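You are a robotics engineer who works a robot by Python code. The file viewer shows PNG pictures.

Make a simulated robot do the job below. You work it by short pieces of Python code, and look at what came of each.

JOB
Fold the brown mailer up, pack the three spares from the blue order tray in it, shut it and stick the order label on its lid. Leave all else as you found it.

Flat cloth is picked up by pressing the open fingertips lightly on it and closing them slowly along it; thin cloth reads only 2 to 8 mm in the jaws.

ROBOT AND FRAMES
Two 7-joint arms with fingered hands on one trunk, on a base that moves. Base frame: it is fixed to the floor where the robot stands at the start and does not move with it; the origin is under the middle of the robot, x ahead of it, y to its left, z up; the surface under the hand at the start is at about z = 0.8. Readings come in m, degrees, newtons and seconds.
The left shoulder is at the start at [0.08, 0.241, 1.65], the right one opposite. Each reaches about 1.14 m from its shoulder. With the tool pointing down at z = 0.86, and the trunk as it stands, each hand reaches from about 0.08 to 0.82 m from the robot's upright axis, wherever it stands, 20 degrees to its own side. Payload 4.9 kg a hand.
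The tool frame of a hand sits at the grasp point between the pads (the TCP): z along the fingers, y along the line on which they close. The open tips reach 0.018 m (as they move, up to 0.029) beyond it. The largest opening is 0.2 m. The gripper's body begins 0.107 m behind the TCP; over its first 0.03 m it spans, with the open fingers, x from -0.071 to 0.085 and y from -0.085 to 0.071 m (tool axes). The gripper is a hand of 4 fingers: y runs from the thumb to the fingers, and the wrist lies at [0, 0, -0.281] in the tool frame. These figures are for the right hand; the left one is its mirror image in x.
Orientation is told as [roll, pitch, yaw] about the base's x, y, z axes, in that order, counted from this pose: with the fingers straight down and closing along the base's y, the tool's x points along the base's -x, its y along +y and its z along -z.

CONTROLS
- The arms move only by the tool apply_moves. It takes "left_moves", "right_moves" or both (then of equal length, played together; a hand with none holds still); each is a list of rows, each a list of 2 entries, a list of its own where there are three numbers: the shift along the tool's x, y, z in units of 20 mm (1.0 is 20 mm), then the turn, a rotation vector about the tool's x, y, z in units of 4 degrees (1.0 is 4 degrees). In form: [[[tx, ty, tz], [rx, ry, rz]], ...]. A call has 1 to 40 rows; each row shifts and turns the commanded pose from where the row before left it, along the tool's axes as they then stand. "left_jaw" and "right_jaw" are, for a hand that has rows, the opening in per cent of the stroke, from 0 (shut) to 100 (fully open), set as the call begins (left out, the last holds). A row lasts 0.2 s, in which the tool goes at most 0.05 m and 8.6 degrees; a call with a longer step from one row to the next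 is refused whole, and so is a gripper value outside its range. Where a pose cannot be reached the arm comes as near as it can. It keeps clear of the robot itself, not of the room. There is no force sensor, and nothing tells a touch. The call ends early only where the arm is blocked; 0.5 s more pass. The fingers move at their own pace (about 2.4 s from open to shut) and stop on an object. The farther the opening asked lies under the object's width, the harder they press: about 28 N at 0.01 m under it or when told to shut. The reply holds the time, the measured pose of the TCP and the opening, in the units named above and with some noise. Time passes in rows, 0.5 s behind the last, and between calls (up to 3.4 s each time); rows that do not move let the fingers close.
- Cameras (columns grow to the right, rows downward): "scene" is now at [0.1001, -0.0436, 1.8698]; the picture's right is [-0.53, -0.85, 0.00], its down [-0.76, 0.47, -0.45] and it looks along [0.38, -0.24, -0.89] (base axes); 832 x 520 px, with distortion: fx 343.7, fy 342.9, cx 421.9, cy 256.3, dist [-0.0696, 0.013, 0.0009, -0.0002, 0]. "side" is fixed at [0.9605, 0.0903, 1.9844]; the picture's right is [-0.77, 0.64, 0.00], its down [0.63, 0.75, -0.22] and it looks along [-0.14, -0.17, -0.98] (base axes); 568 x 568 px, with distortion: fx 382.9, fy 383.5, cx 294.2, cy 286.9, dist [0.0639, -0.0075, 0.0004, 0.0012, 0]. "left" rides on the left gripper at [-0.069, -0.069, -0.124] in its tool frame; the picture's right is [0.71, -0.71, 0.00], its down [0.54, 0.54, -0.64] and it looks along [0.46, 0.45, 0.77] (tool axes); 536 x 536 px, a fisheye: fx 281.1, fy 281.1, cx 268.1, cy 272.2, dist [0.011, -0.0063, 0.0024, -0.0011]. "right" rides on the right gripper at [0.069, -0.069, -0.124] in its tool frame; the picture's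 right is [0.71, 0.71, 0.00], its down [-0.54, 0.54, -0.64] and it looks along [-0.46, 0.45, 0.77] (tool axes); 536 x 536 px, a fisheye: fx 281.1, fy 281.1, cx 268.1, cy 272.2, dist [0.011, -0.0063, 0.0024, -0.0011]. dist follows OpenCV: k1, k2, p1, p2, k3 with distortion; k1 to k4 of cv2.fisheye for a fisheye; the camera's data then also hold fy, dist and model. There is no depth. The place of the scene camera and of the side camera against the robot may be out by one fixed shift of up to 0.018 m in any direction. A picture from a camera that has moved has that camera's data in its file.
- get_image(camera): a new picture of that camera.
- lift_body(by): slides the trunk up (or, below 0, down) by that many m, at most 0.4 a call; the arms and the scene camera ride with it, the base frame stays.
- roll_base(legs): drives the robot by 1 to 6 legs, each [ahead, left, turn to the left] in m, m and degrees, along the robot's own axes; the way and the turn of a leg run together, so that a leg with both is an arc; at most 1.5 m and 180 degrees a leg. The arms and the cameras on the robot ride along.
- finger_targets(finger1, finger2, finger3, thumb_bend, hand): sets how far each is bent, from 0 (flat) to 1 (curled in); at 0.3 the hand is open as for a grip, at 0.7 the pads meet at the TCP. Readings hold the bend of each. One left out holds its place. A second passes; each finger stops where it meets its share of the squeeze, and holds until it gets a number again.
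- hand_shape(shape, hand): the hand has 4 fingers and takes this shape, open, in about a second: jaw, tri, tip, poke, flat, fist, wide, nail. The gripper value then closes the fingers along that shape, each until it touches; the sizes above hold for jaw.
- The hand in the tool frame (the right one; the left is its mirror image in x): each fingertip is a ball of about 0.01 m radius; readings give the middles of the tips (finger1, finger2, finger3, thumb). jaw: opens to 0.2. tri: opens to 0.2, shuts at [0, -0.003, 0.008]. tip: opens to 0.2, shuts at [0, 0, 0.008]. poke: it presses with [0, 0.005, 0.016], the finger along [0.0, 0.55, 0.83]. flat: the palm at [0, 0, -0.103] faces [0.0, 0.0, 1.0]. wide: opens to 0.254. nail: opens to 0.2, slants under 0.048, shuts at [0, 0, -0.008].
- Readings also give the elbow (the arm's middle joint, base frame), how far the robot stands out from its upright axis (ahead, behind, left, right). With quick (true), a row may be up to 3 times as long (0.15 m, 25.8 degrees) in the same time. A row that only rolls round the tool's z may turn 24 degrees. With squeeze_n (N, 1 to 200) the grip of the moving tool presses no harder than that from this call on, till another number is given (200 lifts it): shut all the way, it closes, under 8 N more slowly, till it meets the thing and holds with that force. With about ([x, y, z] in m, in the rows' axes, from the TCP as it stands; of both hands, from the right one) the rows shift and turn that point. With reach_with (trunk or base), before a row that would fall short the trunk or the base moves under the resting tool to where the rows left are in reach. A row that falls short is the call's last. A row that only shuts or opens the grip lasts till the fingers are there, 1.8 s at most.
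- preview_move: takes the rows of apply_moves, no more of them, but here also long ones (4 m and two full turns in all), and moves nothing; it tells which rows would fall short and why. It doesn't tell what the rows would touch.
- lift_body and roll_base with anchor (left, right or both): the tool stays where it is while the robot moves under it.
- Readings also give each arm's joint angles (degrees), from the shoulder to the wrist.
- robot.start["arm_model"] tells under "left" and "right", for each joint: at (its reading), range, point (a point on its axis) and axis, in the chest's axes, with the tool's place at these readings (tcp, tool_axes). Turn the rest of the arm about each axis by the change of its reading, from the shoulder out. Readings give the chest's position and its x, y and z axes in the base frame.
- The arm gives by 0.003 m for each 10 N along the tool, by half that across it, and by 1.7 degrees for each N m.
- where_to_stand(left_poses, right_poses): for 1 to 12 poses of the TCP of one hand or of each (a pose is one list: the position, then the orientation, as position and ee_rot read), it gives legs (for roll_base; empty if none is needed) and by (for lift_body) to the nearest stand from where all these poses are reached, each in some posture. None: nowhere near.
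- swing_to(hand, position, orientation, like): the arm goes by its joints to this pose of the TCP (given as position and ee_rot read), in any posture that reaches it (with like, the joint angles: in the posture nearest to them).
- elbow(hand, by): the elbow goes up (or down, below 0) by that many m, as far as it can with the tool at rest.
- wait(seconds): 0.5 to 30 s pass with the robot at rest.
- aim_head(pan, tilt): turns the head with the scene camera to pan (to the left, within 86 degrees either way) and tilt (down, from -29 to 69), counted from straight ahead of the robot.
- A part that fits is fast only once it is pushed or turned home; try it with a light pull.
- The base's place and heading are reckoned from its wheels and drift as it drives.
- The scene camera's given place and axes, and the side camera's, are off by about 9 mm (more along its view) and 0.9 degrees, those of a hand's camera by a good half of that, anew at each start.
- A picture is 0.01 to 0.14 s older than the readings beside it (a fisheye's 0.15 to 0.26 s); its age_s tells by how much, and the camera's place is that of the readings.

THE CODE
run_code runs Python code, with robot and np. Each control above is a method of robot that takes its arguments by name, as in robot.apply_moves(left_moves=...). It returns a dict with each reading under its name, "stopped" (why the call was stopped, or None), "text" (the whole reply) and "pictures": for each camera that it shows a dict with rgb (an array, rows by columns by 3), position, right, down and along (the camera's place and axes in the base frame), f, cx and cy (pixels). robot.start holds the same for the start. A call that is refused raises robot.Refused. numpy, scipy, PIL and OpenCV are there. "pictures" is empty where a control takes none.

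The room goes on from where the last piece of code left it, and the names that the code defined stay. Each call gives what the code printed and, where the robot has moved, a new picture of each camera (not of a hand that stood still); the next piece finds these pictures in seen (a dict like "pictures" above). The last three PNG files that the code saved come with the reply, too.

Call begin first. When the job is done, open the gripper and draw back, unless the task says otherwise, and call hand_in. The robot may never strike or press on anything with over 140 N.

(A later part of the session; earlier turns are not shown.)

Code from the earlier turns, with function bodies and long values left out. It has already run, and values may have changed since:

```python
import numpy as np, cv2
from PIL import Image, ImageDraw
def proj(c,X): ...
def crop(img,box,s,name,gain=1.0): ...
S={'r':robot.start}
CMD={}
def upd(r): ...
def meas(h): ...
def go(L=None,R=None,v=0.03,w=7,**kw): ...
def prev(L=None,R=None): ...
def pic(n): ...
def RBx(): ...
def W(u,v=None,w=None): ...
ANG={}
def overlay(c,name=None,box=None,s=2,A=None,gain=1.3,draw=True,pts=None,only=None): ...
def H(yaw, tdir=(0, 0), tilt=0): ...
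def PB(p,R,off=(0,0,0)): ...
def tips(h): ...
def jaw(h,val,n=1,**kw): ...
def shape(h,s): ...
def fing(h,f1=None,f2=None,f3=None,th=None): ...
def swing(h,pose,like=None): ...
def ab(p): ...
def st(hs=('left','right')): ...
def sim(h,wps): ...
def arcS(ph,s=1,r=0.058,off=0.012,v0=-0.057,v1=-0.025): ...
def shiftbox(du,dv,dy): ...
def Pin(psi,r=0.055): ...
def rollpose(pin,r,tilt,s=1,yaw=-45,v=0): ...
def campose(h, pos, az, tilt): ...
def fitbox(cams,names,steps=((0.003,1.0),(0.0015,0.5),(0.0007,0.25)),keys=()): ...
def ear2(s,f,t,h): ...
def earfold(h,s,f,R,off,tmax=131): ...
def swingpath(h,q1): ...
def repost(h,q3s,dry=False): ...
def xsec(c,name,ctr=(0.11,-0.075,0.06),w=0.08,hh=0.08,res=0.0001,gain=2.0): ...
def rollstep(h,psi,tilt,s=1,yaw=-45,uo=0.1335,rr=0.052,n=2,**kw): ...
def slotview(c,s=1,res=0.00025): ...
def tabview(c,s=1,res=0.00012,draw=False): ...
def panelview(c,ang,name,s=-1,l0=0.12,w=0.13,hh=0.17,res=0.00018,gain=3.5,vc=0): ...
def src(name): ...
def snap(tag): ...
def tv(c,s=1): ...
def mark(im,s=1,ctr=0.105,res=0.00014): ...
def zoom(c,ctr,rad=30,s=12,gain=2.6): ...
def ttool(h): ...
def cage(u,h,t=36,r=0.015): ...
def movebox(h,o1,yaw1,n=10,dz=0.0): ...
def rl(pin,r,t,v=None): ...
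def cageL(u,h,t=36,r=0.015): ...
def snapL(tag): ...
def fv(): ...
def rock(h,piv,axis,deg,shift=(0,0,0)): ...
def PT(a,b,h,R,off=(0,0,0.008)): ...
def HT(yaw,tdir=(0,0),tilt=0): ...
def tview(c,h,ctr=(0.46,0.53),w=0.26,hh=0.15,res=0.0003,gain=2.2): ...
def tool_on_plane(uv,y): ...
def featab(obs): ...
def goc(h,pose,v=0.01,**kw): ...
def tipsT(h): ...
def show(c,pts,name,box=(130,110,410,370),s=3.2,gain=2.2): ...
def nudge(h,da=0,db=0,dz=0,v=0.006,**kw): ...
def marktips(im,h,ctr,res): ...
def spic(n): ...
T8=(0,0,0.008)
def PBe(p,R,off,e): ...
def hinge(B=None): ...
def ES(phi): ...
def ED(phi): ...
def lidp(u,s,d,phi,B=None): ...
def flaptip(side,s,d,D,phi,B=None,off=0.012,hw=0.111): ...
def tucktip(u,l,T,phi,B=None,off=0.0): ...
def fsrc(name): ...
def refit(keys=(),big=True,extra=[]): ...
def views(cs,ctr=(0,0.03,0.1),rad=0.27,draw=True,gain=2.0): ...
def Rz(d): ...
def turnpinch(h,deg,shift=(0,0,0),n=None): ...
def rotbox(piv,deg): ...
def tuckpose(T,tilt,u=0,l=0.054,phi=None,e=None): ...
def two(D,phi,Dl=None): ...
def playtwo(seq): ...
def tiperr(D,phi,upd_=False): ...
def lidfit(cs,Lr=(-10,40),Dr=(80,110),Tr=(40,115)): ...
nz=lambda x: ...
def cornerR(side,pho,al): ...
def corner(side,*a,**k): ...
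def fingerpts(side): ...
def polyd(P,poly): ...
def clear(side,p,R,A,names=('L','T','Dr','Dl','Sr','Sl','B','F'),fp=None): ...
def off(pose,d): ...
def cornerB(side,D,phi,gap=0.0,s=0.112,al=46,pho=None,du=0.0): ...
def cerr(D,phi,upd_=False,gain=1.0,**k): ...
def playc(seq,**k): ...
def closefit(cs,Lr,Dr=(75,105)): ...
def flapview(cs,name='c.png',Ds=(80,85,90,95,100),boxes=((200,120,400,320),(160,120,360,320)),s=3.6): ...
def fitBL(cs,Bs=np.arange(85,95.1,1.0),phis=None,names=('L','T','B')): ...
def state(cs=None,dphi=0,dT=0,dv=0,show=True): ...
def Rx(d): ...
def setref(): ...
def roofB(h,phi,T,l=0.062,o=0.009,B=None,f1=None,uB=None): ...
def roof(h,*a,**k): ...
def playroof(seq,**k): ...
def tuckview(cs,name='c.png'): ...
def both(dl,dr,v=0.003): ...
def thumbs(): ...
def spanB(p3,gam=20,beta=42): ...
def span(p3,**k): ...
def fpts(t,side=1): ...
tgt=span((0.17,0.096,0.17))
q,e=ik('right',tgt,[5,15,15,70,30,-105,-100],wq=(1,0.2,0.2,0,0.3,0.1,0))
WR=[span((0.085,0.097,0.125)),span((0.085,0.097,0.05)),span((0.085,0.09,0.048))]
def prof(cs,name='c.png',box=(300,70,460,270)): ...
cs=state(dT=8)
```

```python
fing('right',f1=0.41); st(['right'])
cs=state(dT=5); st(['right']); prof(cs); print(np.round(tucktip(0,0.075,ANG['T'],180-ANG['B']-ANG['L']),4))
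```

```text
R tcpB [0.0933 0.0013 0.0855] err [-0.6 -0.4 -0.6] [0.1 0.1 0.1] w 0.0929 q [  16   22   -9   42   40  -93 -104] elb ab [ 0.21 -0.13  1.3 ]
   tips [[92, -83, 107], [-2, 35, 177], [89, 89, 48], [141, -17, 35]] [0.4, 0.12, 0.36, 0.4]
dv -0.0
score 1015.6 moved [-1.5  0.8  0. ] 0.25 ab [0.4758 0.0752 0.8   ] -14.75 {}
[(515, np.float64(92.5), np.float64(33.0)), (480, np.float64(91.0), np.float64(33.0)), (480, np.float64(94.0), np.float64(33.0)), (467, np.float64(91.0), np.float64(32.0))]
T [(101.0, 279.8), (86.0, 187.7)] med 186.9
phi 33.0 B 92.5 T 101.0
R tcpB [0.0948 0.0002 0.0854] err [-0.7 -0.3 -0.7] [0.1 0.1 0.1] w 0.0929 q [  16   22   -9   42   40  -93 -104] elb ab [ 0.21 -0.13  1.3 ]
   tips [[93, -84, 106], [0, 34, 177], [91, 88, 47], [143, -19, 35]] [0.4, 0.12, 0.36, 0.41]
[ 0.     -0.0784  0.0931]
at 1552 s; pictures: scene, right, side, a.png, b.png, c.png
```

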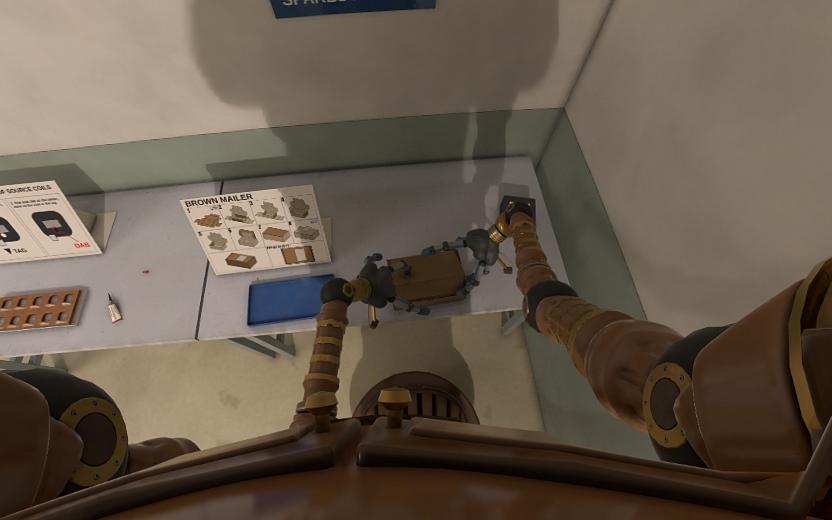

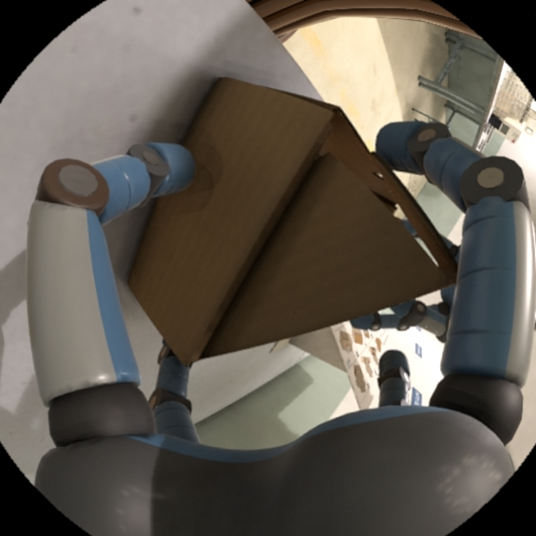

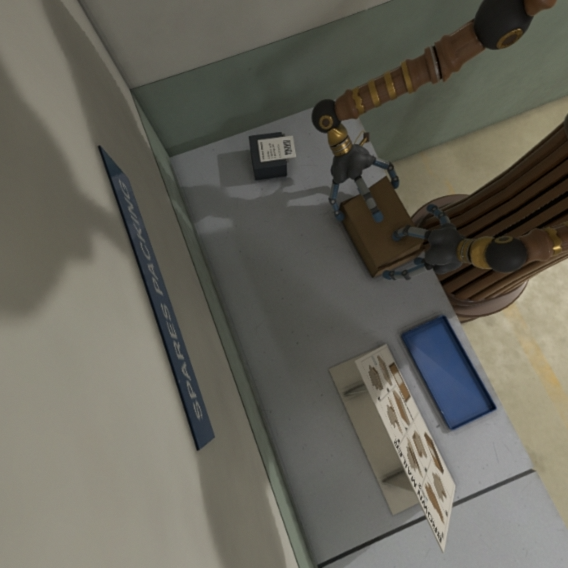

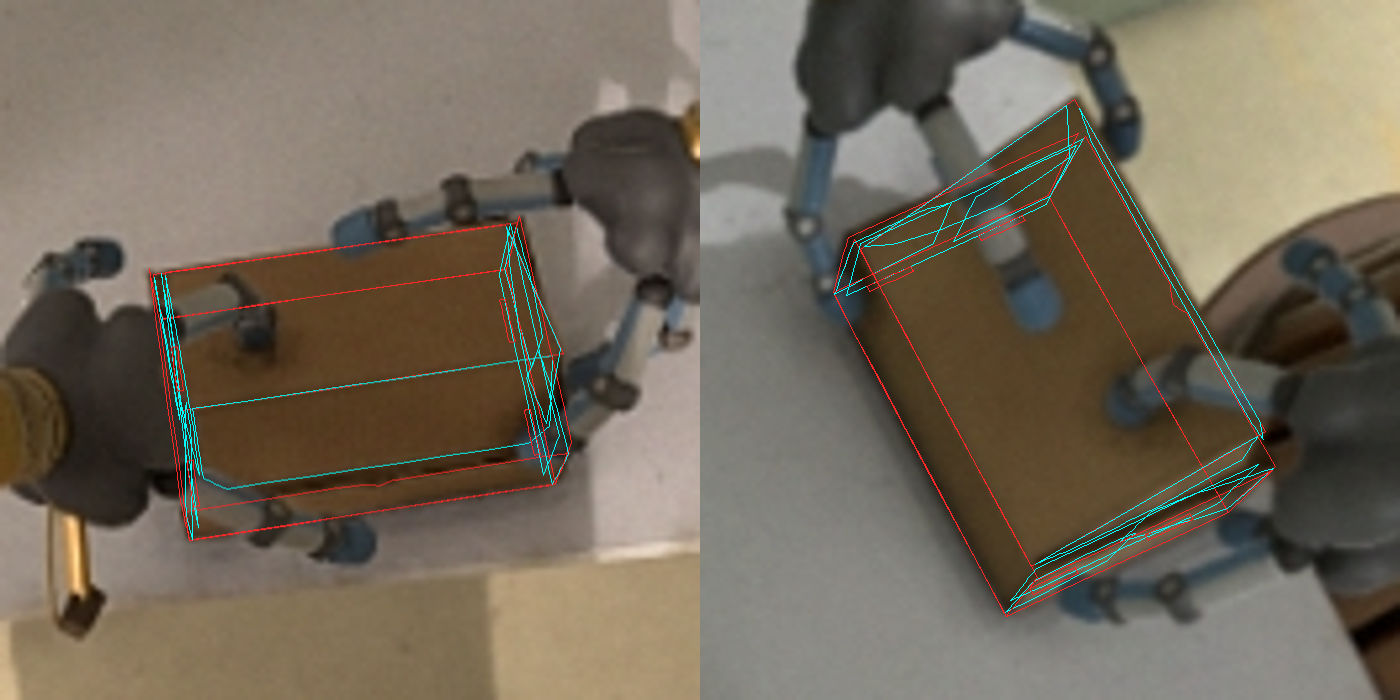

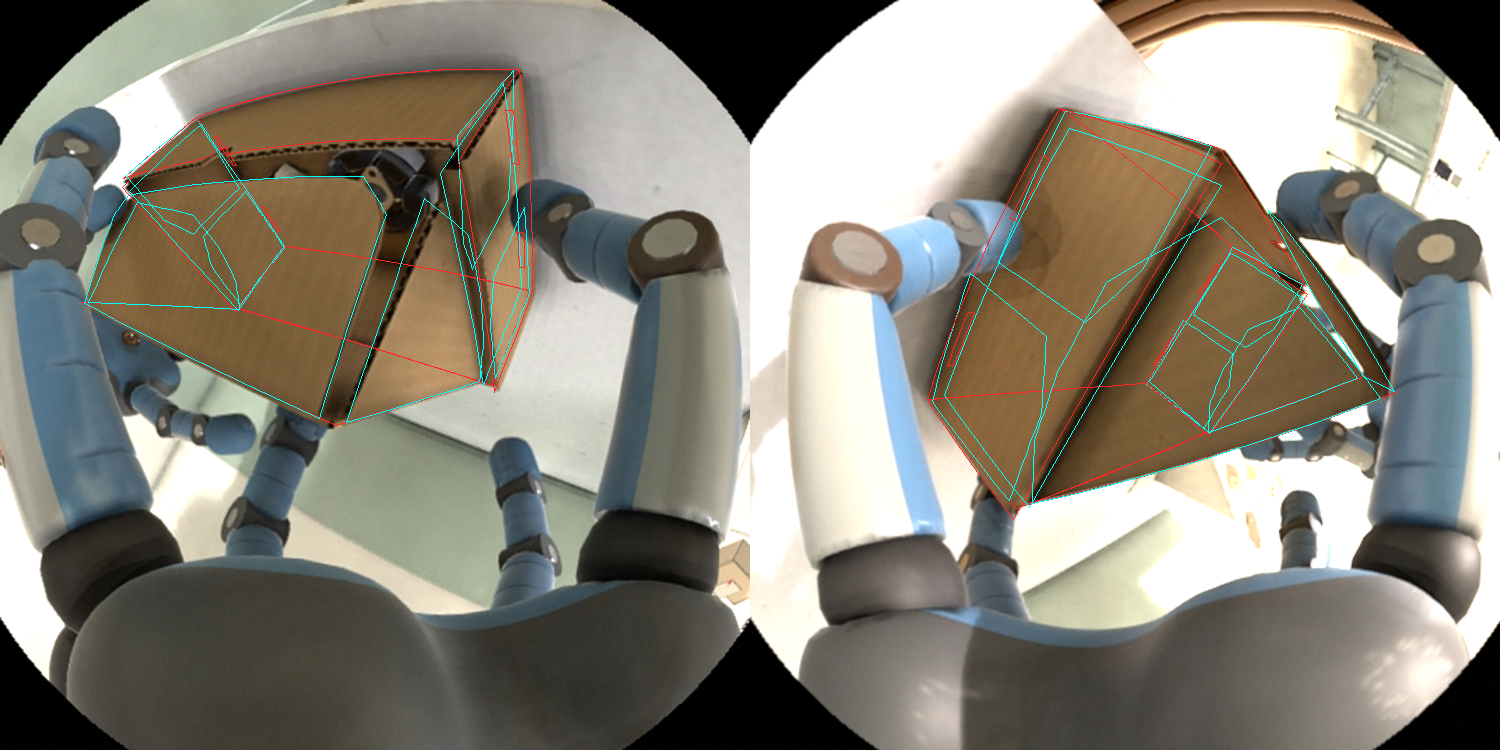

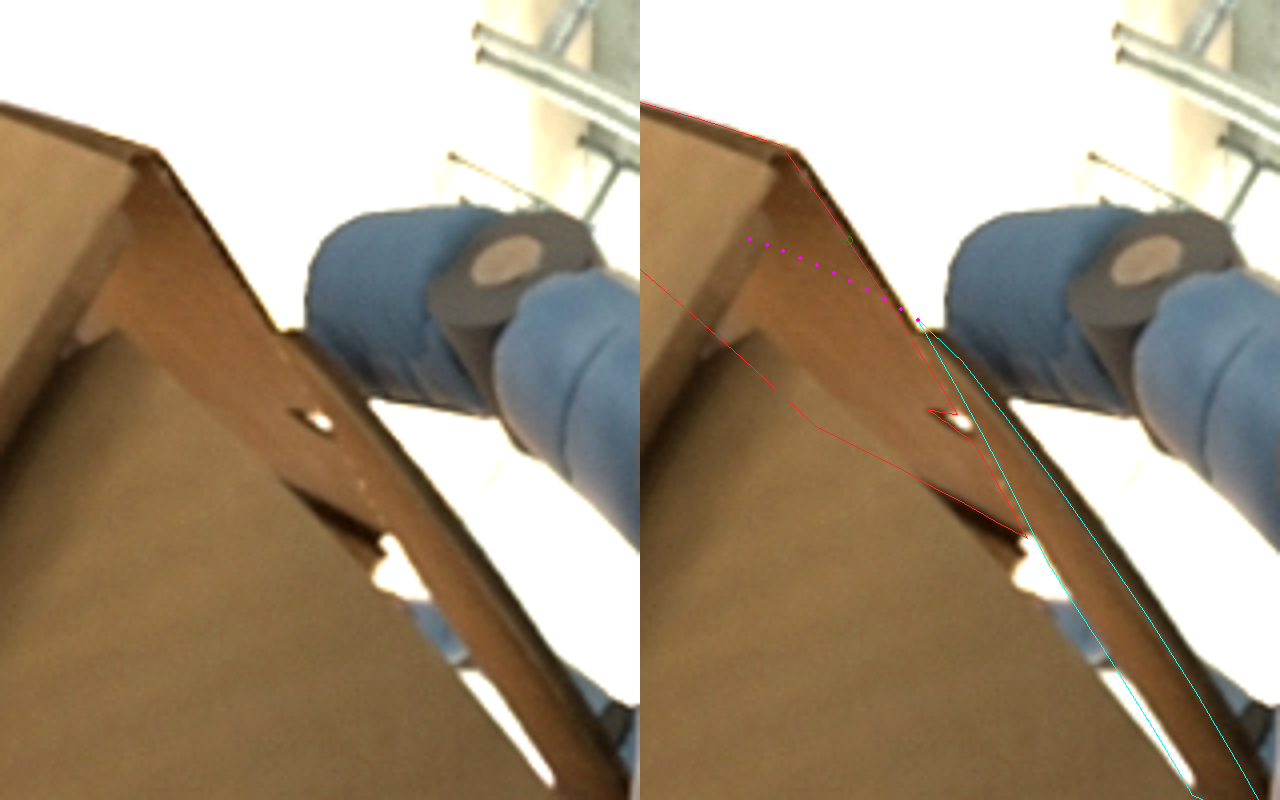

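```python
both((0,0,-0.006),(0,0,-0.004),v=0.002)
both((0,0,-0.006),(0,0,-0.003),v=0.002)
both((0,0,-0.009),(0,0,0),v=0.002)
cs=state(dphi=-10,dT=-2); st(); prof(cs); print(np.round(tucktip(0,0.075,ANG['T'],180-ANG['B']-ANG['L']),4))
```

```text
dv -0.0
score 1124.0 moved [ 0.8 -0.   0. ] 0.0 ab [0.4758 0.0744 0.8   ] -14.75 {}
[(684, np.float64(92.5), np.float64(24.0)), (668, np.float64(91.0), np.float64(24.0)), (645, np.float64(94.0), np.float64(25.0)), (629, np.float64(92.5), np.float64(25.0))]
T [(103.0, 243.1), (89.0, 218.1)] med 212.0
phi 24.0 B 92.5 T 103.0
L tcpB [-0.0942 -0.0181  0.1074] err [0.6 0.4 0.5] [ 0.2 -0.4 -0.1] w 0.1396 q [ 18 -16 -22  91  31 -52 -65] elb ab [-0.04  0.37  1.26]
   tips [[-25, -130, 111], [-65, 2, 126], [-144, 71, 101], [-140, -48, 49]] [0.15, 0.58, 0.33, 0.43]
R tcpB [0.0936 0.0006 0.0788] err [-1.   0.1 -0.3] [0.2 0.1 0.2] w 0.0912 q [  16   22   -9   40   40  -92 -105] elb ab [ 0.22 -0.13  1.31]
   tips [[92, -81, 98], [-2, 34, 170], [87, 88, 41], [142, -18, 28]] [0.4, 0.12, 0.36, 0.41]
[ 0.     -0.0759  0.0683]
at 1555 s; pictures: scene, right, left, side, a.png, b.png, c.png
```

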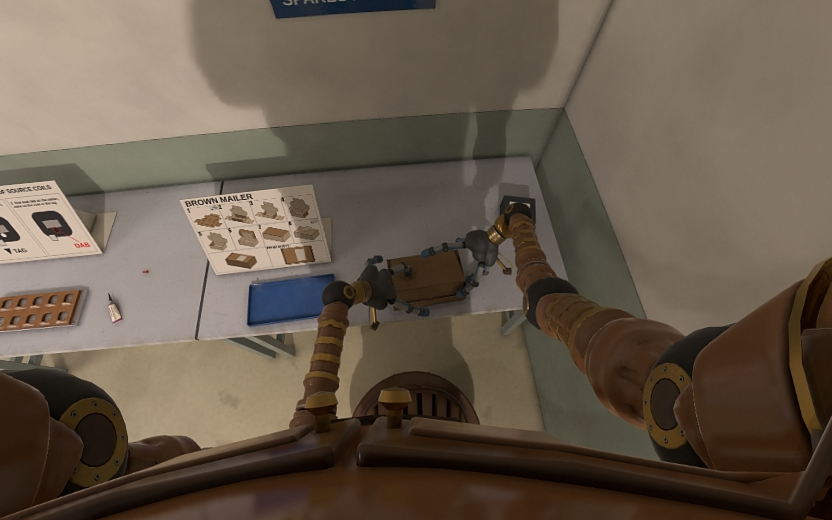

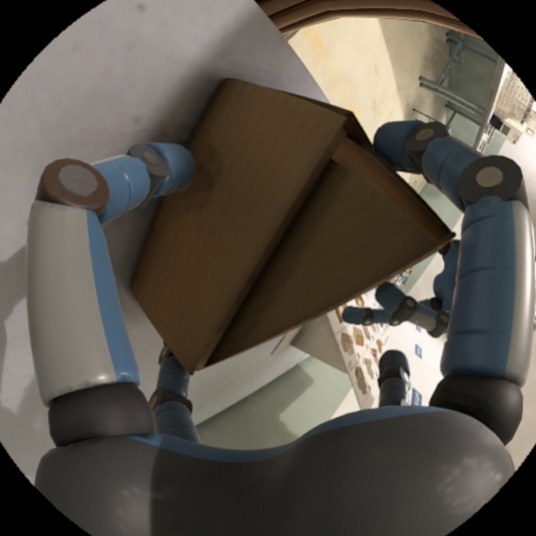

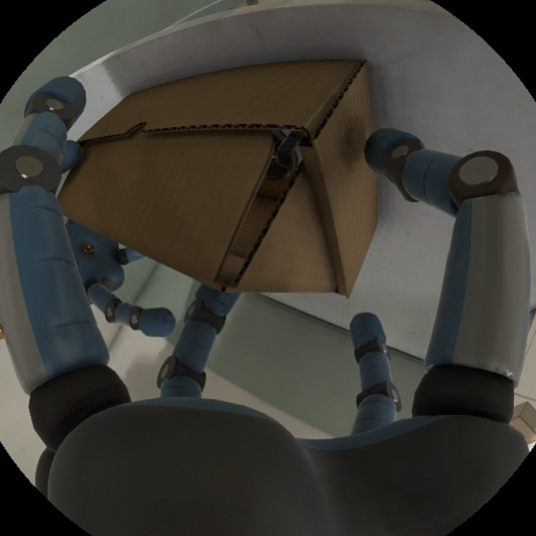

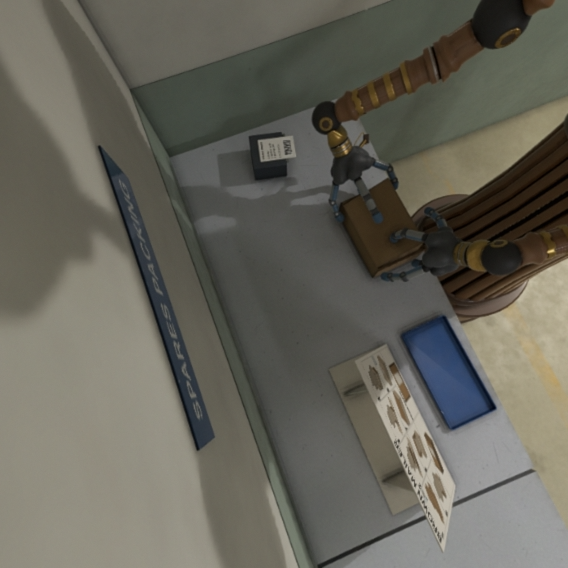

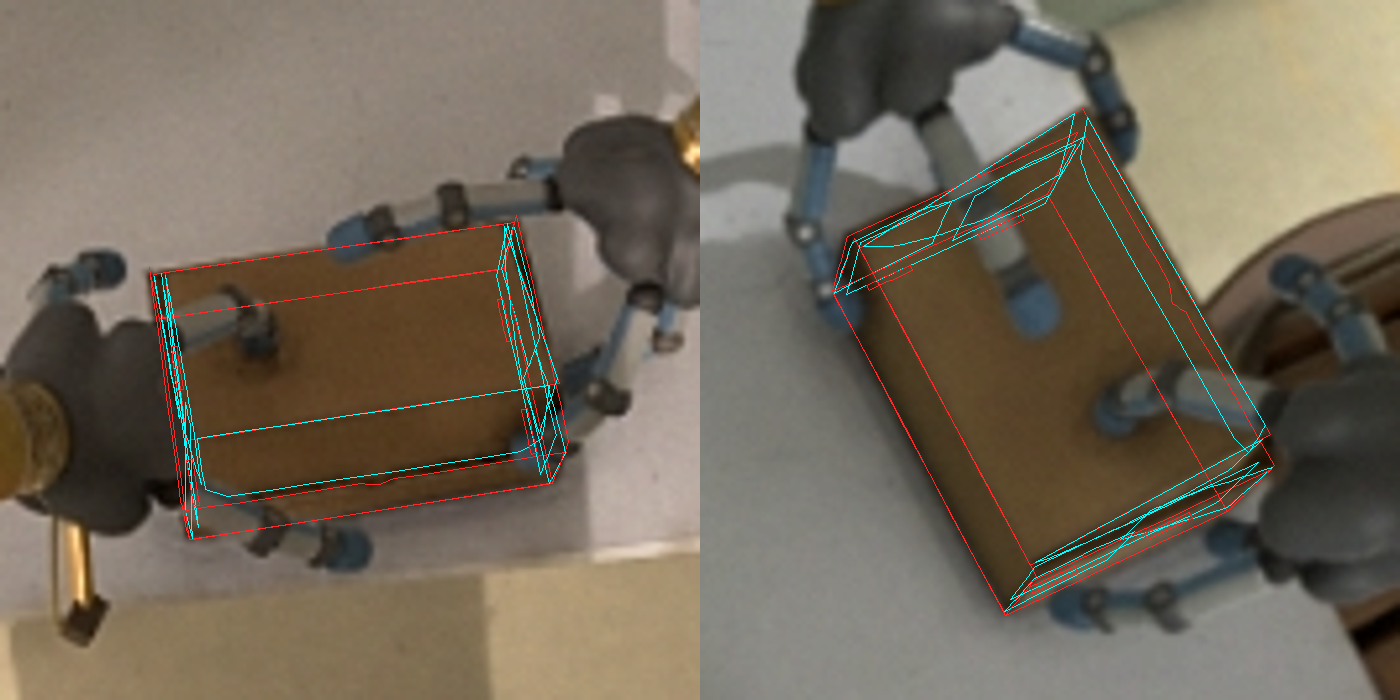

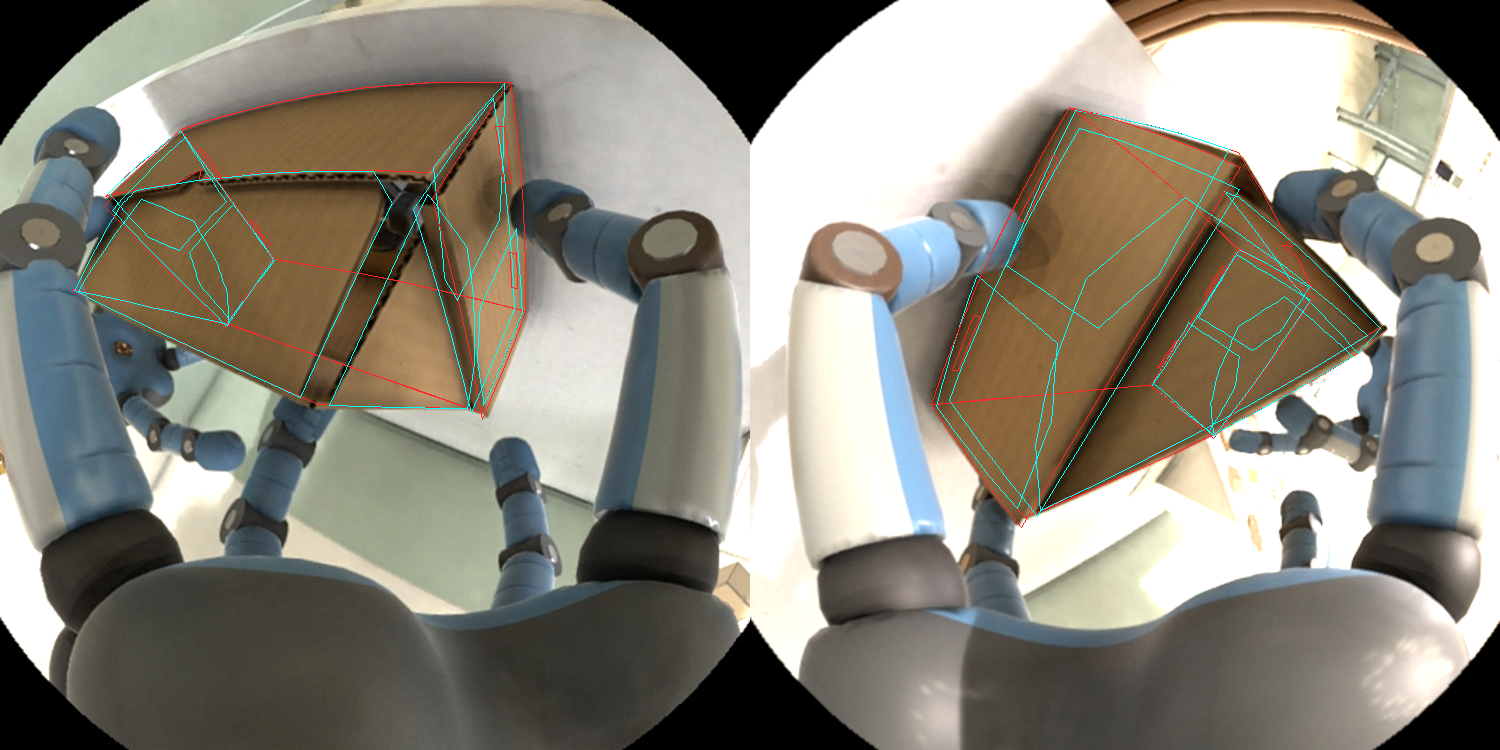

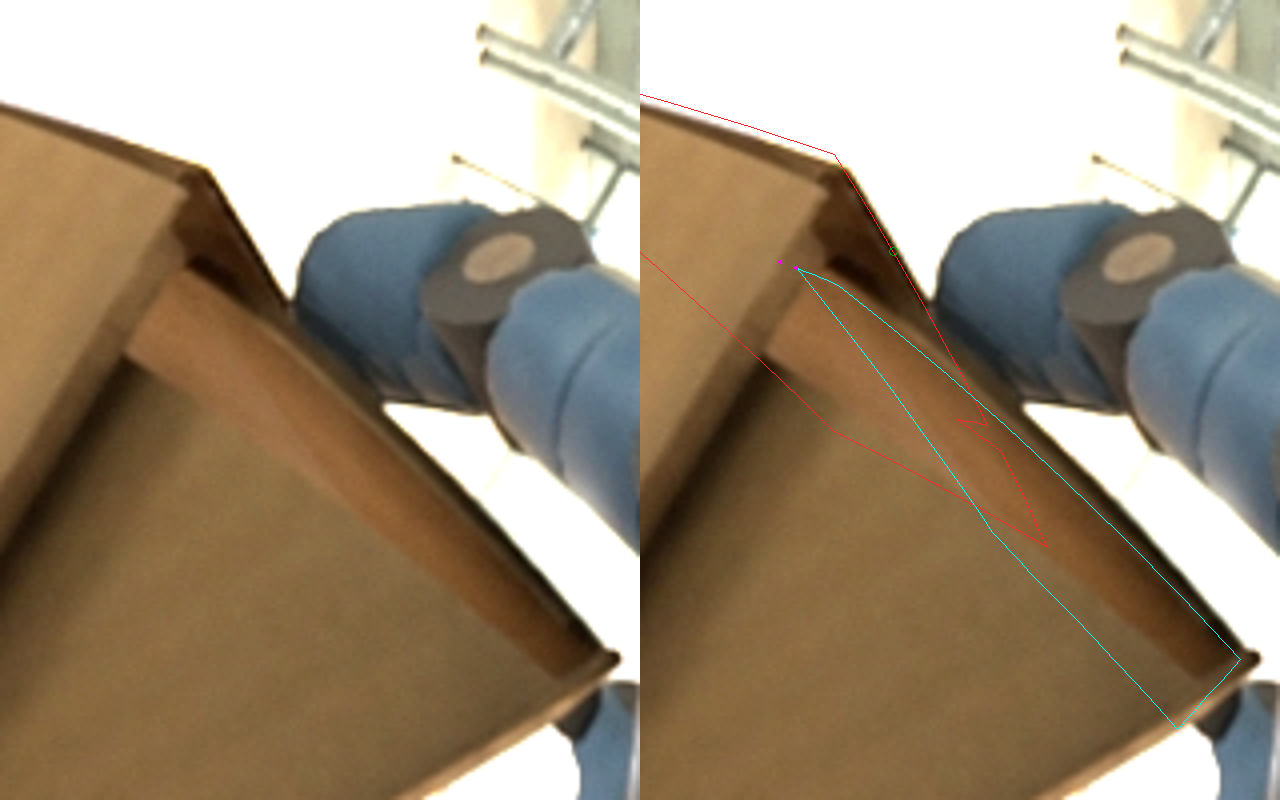

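```python
p,R=CMD['left']; go(L=[(p+RBx()@np.array([0,0,-0.004]),R)],v=0.002)
fing('right',f1=0.27)
p,R=CMD['right']; go(R=[(p+RBx()@np.array([0.01,0.006,0.01]),R),(p+RBx()@np.array([0.06,0.006,0.07]),R)],v=0.01)
p,R=CMD['left']; go(L=[(p+RBx()@np.array([0,-0.005,-0.012]),R)],v=0.002)
cs=state(dphi=-13,dT=-8); st()
```

```text
dv -0.0
score 1272.4 moved [ 2.2 -0.8  0. ] -0.25 ab [0.4751 0.0721 0.8   ] -15.0 {}
[(828, np.float64(92.5), np.float64(13.0)), (826, np.float64(94.0), np.float64(13.0)), (816, np.float64(92.5), np.float64(15.0)), (811, np.float64(92.5), np.float64(14.0))]
T [(80.0, 294.5), (99.0, 210.1), (109.0, 198.7)] med 199.8
phi 13.0 B 92.5 T 80.0
L tcpB [-0.0956 -0.0231  0.0926] err [ 1.3 -0.   1.7] [ 0.1 -0.3  0. ] w 0.1396 q [ 18 -16 -22  88  32 -49 -66] elb ab [-0.04  0.37  1.26]
   tips [[-26, -135, 96], [-66, -3, 112], [-146, 66, 86], [-141, -53, 34]] [0.15, 0.58, 0.33, 0.43]
R tcpB [0.1519 0.0074 0.1514] err [-0.5 -0.6  2.3] [0.  0.1 0.2] w 0.1194 q [  22   20   -8   54   37 -105 -102] elb ab [ 0.2  -0.15  1.3 ]
   tips [[147, -102, 186], [57, 41, 243], [148, 95, 112], [200, -10, 104]] [0.27, 0.12, 0.36, 0.4]
at 1562 s; pictures: scene, right, left, side, a.png, b.png
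```

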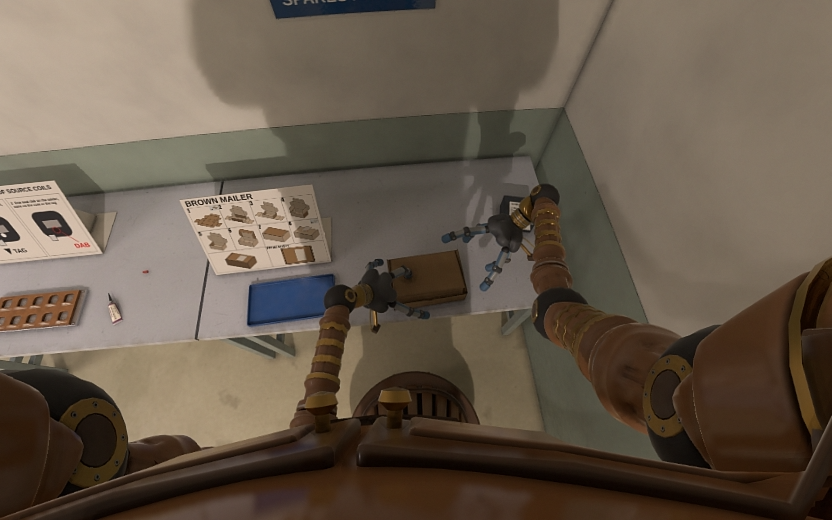

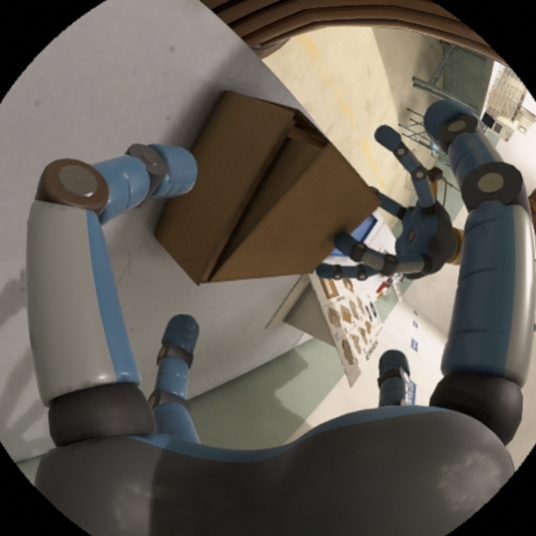

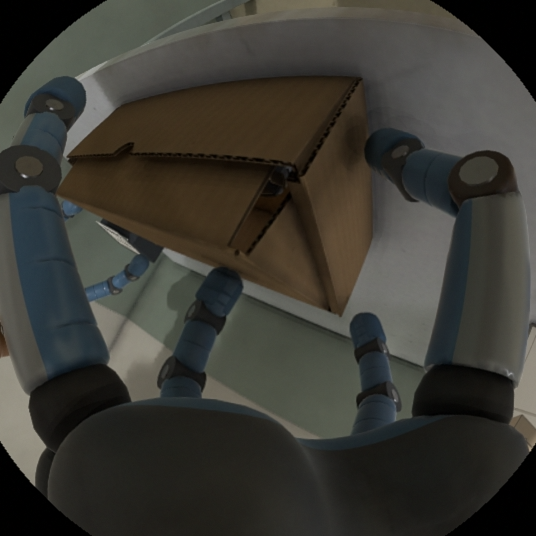

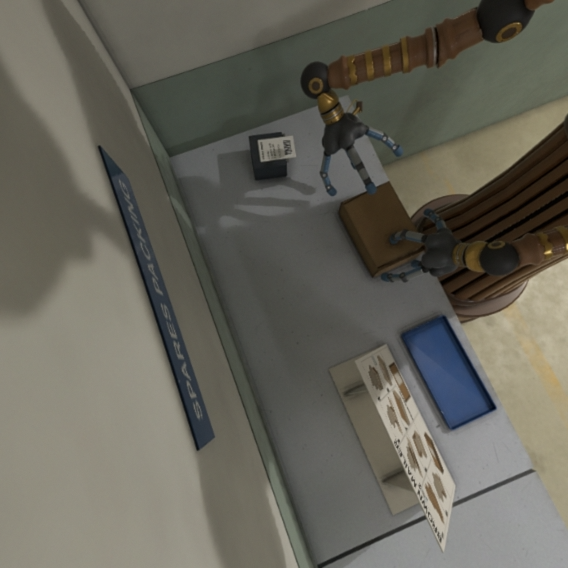

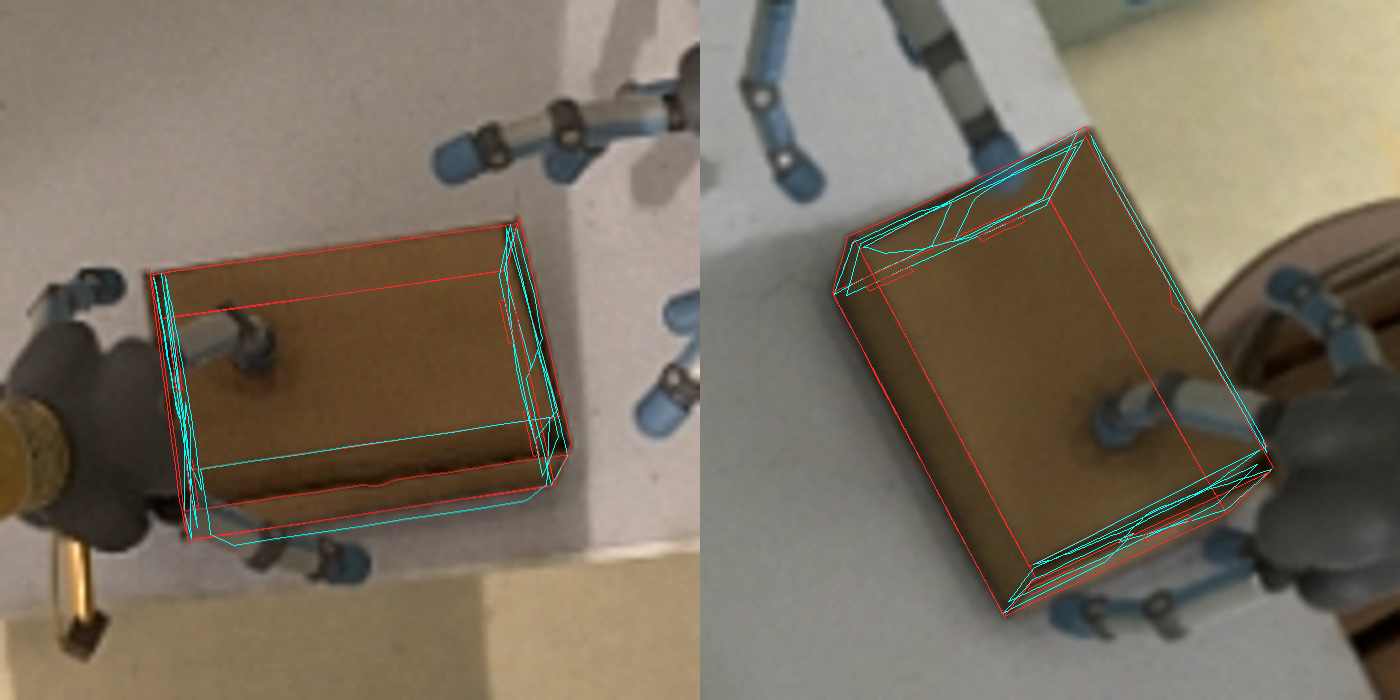

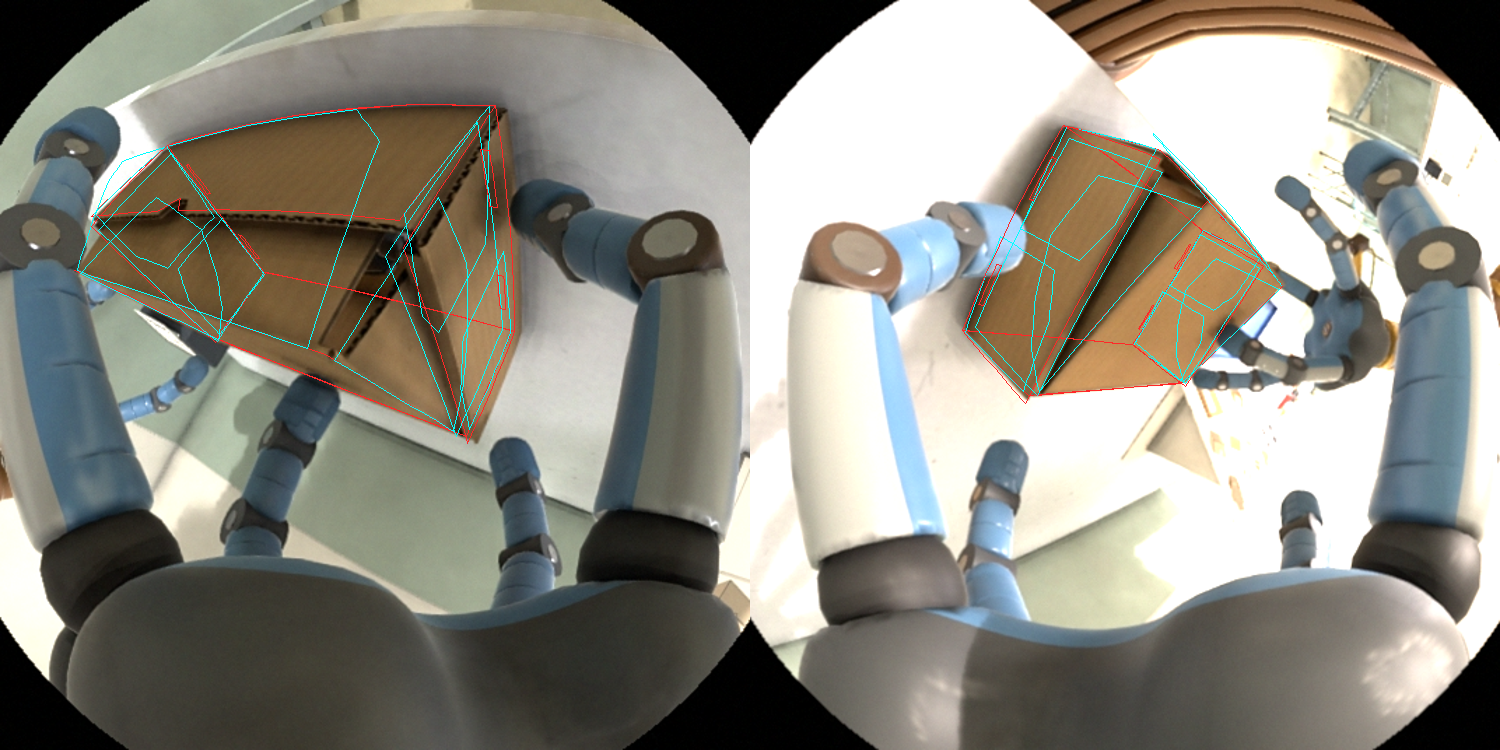

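```python
ANG['T']=95
Rv=H(-45)
go(R=[PB((0.15,-0.02,0.22),H(-30))],v=0.02)
shape('right','jaw'); jaw('right',12,n=8)
go(R=[PB((0.045,-0.048,0.17),Rv,T8)],v=0.02)
eR=goc('right',PB((0.045,-0.048,0.13),Rv,T8),v=0.01); st(['right'])
for h in (0.118,0.108,0.100,0.096):
    go(R=[PBe((0.045,-0.048,h),Rv,T8,eR)],v=0.003); print(h,np.round(tips('right')[:,2]*1000,1),np.round(RBx().T@(meas('right')[0]-CMD['right'][0]+eR)*1000,1))
ANG['L']=180-ANG['B']-2; ANG['T']=90
cs=[spic('scene'),pic('side'),pic('left'),pic('right')]; views(cs,ctr=(0,0,0.08),rad=0.22,draw=False); st()
```

```text
R tcpB [ 0.0456 -0.049   0.1382] err [-0.7 -2.1 -0. ] [-0.2 -0.2  0.2] w 0.0239 q [  9  -5 -22  95  -2 -91 -37] elb ab [ 0.02 -0.06  1.25]
   tips [[30, -64, 130], [31, -34, 130], [61, -34, 130], [61, -64, 131]] [0.66, 0.65, 0.65, 0.65]
0.118 [118.7 118.5 118.5 118.5] [0.9 0.8 0.9]
0.108 [108.2 108.  108.  107.6] [ 1.  -0.9  0.4]
0.1 [99.1 98.9 98.9 98.6] [-0.3  0.3 -0.7]
0.096 [96.9 96.7 96.7 96.3] [0.5 0.  1.1]
L tcpB [-0.0957 -0.0227  0.0912] err [1.2 0.4 0.3] [-0.  -0.3  0. ] w 0.1396 q [ 18 -16 -22  88  32 -50 -66] elb ab [-0.04  0.37  1.26]
   tips [[-26, -135, 95], [-68, -4, 108], [-146, 66, 84], [-142, -53, 33]] [0.15, 0.59, 0.33, 0.43]
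R tcpB [ 0.0462 -0.049   0.1033] err [-0.2 -2.1 -0.9] [-0.1 -0.1  0.2] w 0.0243 q [  8  -4 -22  90  -2 -86 -36] elb ab [ 0.03 -0.06  1.25]
   tips [[31, -64, 95], [31, -33, 95], [61, -34, 95], [62, -65, 94]] [0.66, 0.65, 0.65, 0.65]
at 1578 s; pictures: scene, right, side, a.png, b.png
```

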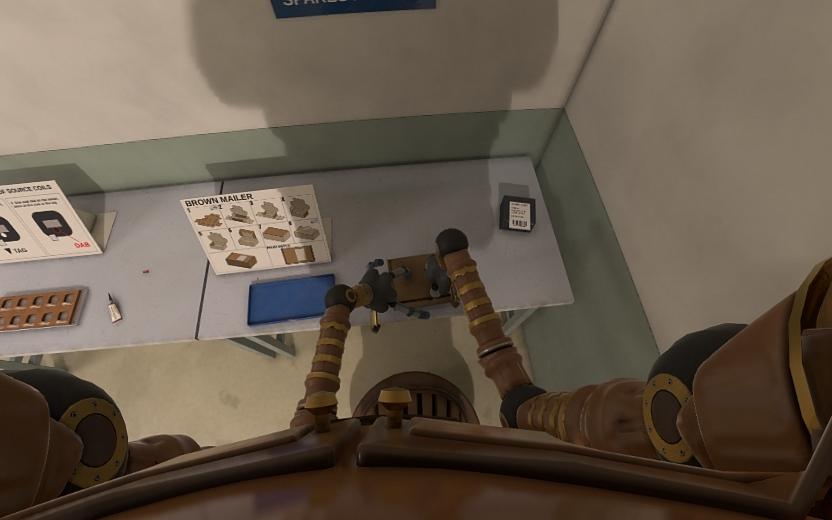

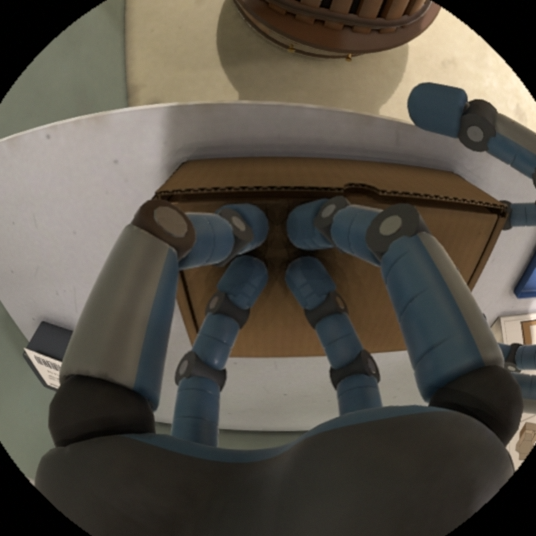

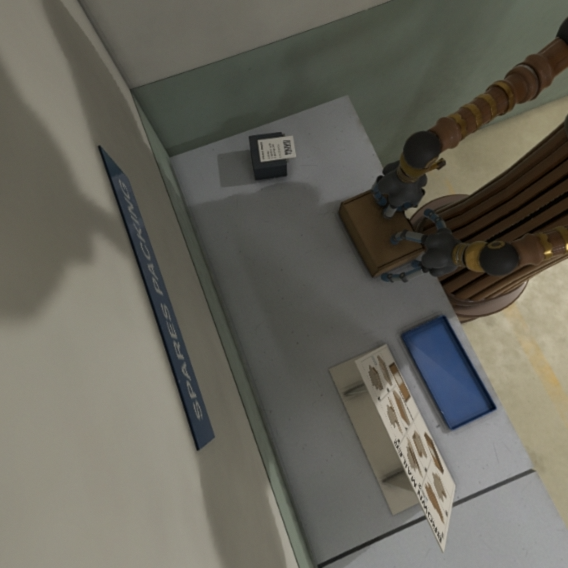

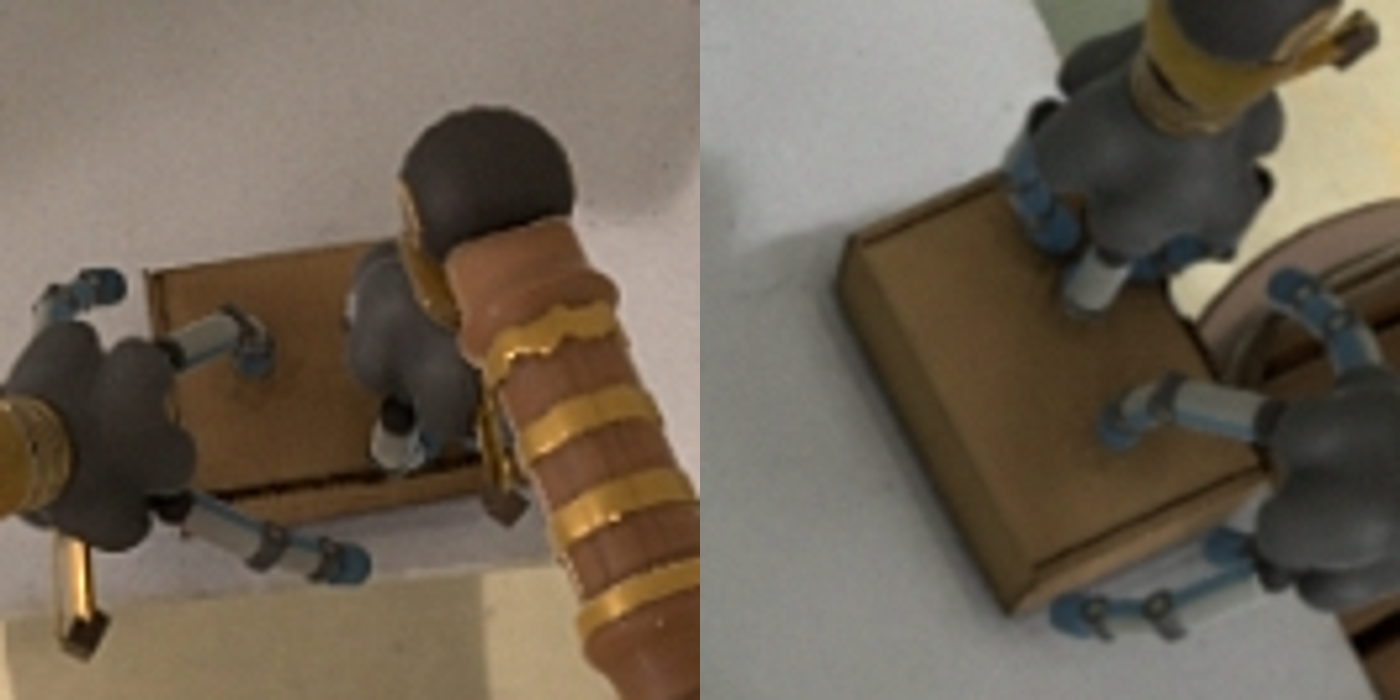

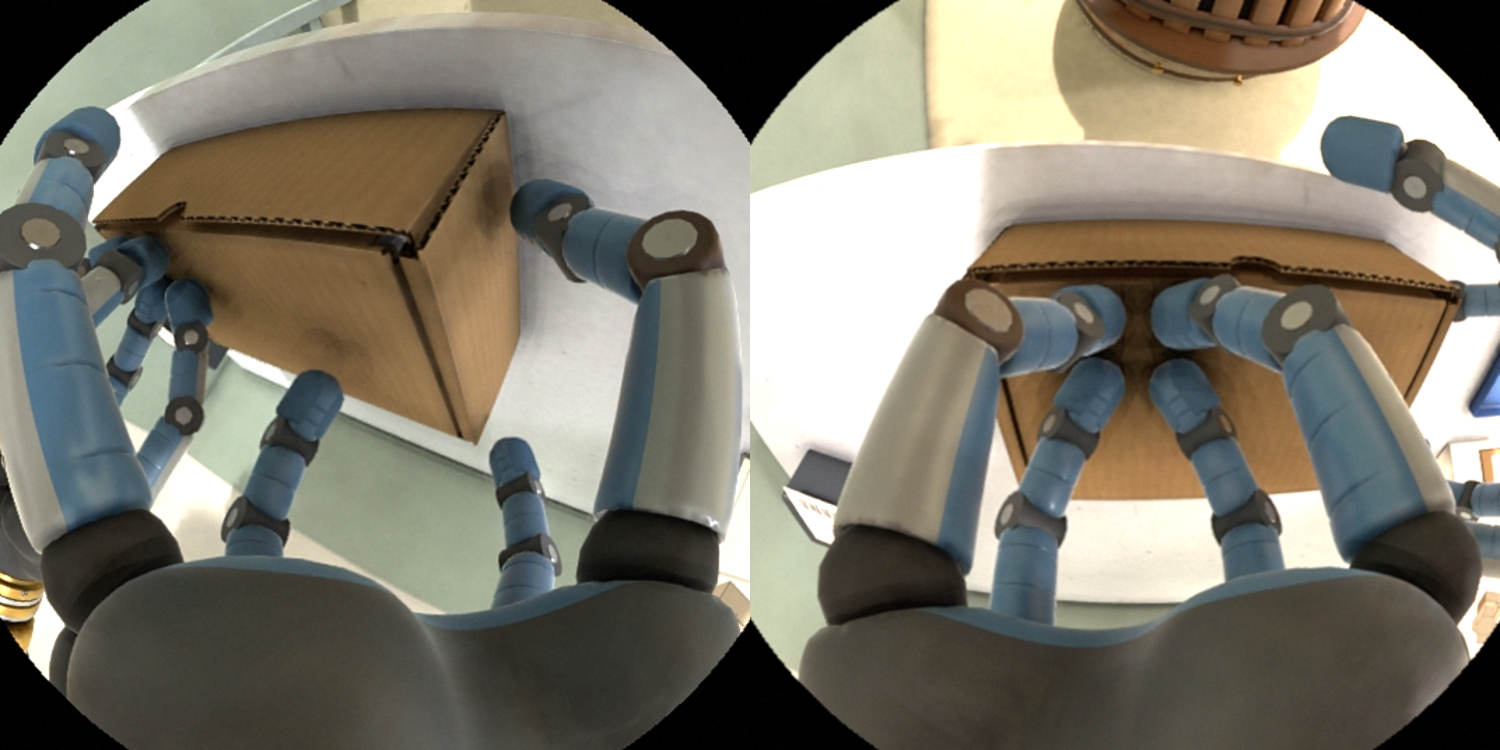

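```python
for h in (0.094,0.092,0.090,0.088,0.086,0.084):
    go(R=[PBe((0.045,-0.048,h),Rv,T8,eR)],v=0.002); upd(robot.wait(seconds=0.5)); e=RBx().T@(meas('right')[0]-CMD['right'][0]+eR)*1000
    print(h,np.round(tips('right')[:,2]*1000,1),np.round(e,1))
    if e[2]>3.5: break
ANG['L']=180-ANG['B']
cs=[spic('scene'),pic('side'),pic('left'),pic('right')]
fitbox(cs,['base','F','Sr','Sl'],steps=((0.003,1.0),(0.0015,0.5),(0.0007,0.25)))
fitBL(cs,Bs=np.arange(85,95.1,1.5),phis=np.arange(-4,6,0.5),names=('L',))
views(cs,ctr=(0,0,0.08),rad=0.22,draw=False); crop(cs[2]['rgb'],(50,120,380,330),4,'c.png',gain=2.4)
```

```text
0.094 [94.6 94.6 94.9 93.9] [ 0.1 -0.3  0.8]
0.092 [93.3 93.3 93.6 92.6] [ 0.6 -1.4  1.5]
0.09 [91.1 91.  90.9 90.5] [0.7 0.3 1.3]
0.088 [90.7 91.2 91.1 90.1] [0.8 0.8 3. ]
0.086 [92.5 93.  92.9 91.9] [0.6 1.4 6.8]
score 950.4 moved [-4.5 -0.7  0. ] 0.0 ab [0.4742 0.0766 0.8   ] -15.0 {}
[(390, np.float64(92.5), np.float64(-2.5)), (387, np.float64(92.5), np.float64(-2.0)), (385, np.float64(92.5), np.float64(-4.0)), (385, np.float64(92.5), np.float64(-3.5))]
at 1584 s; pictures: scene, right, side, a.png, b.png, c.png
```

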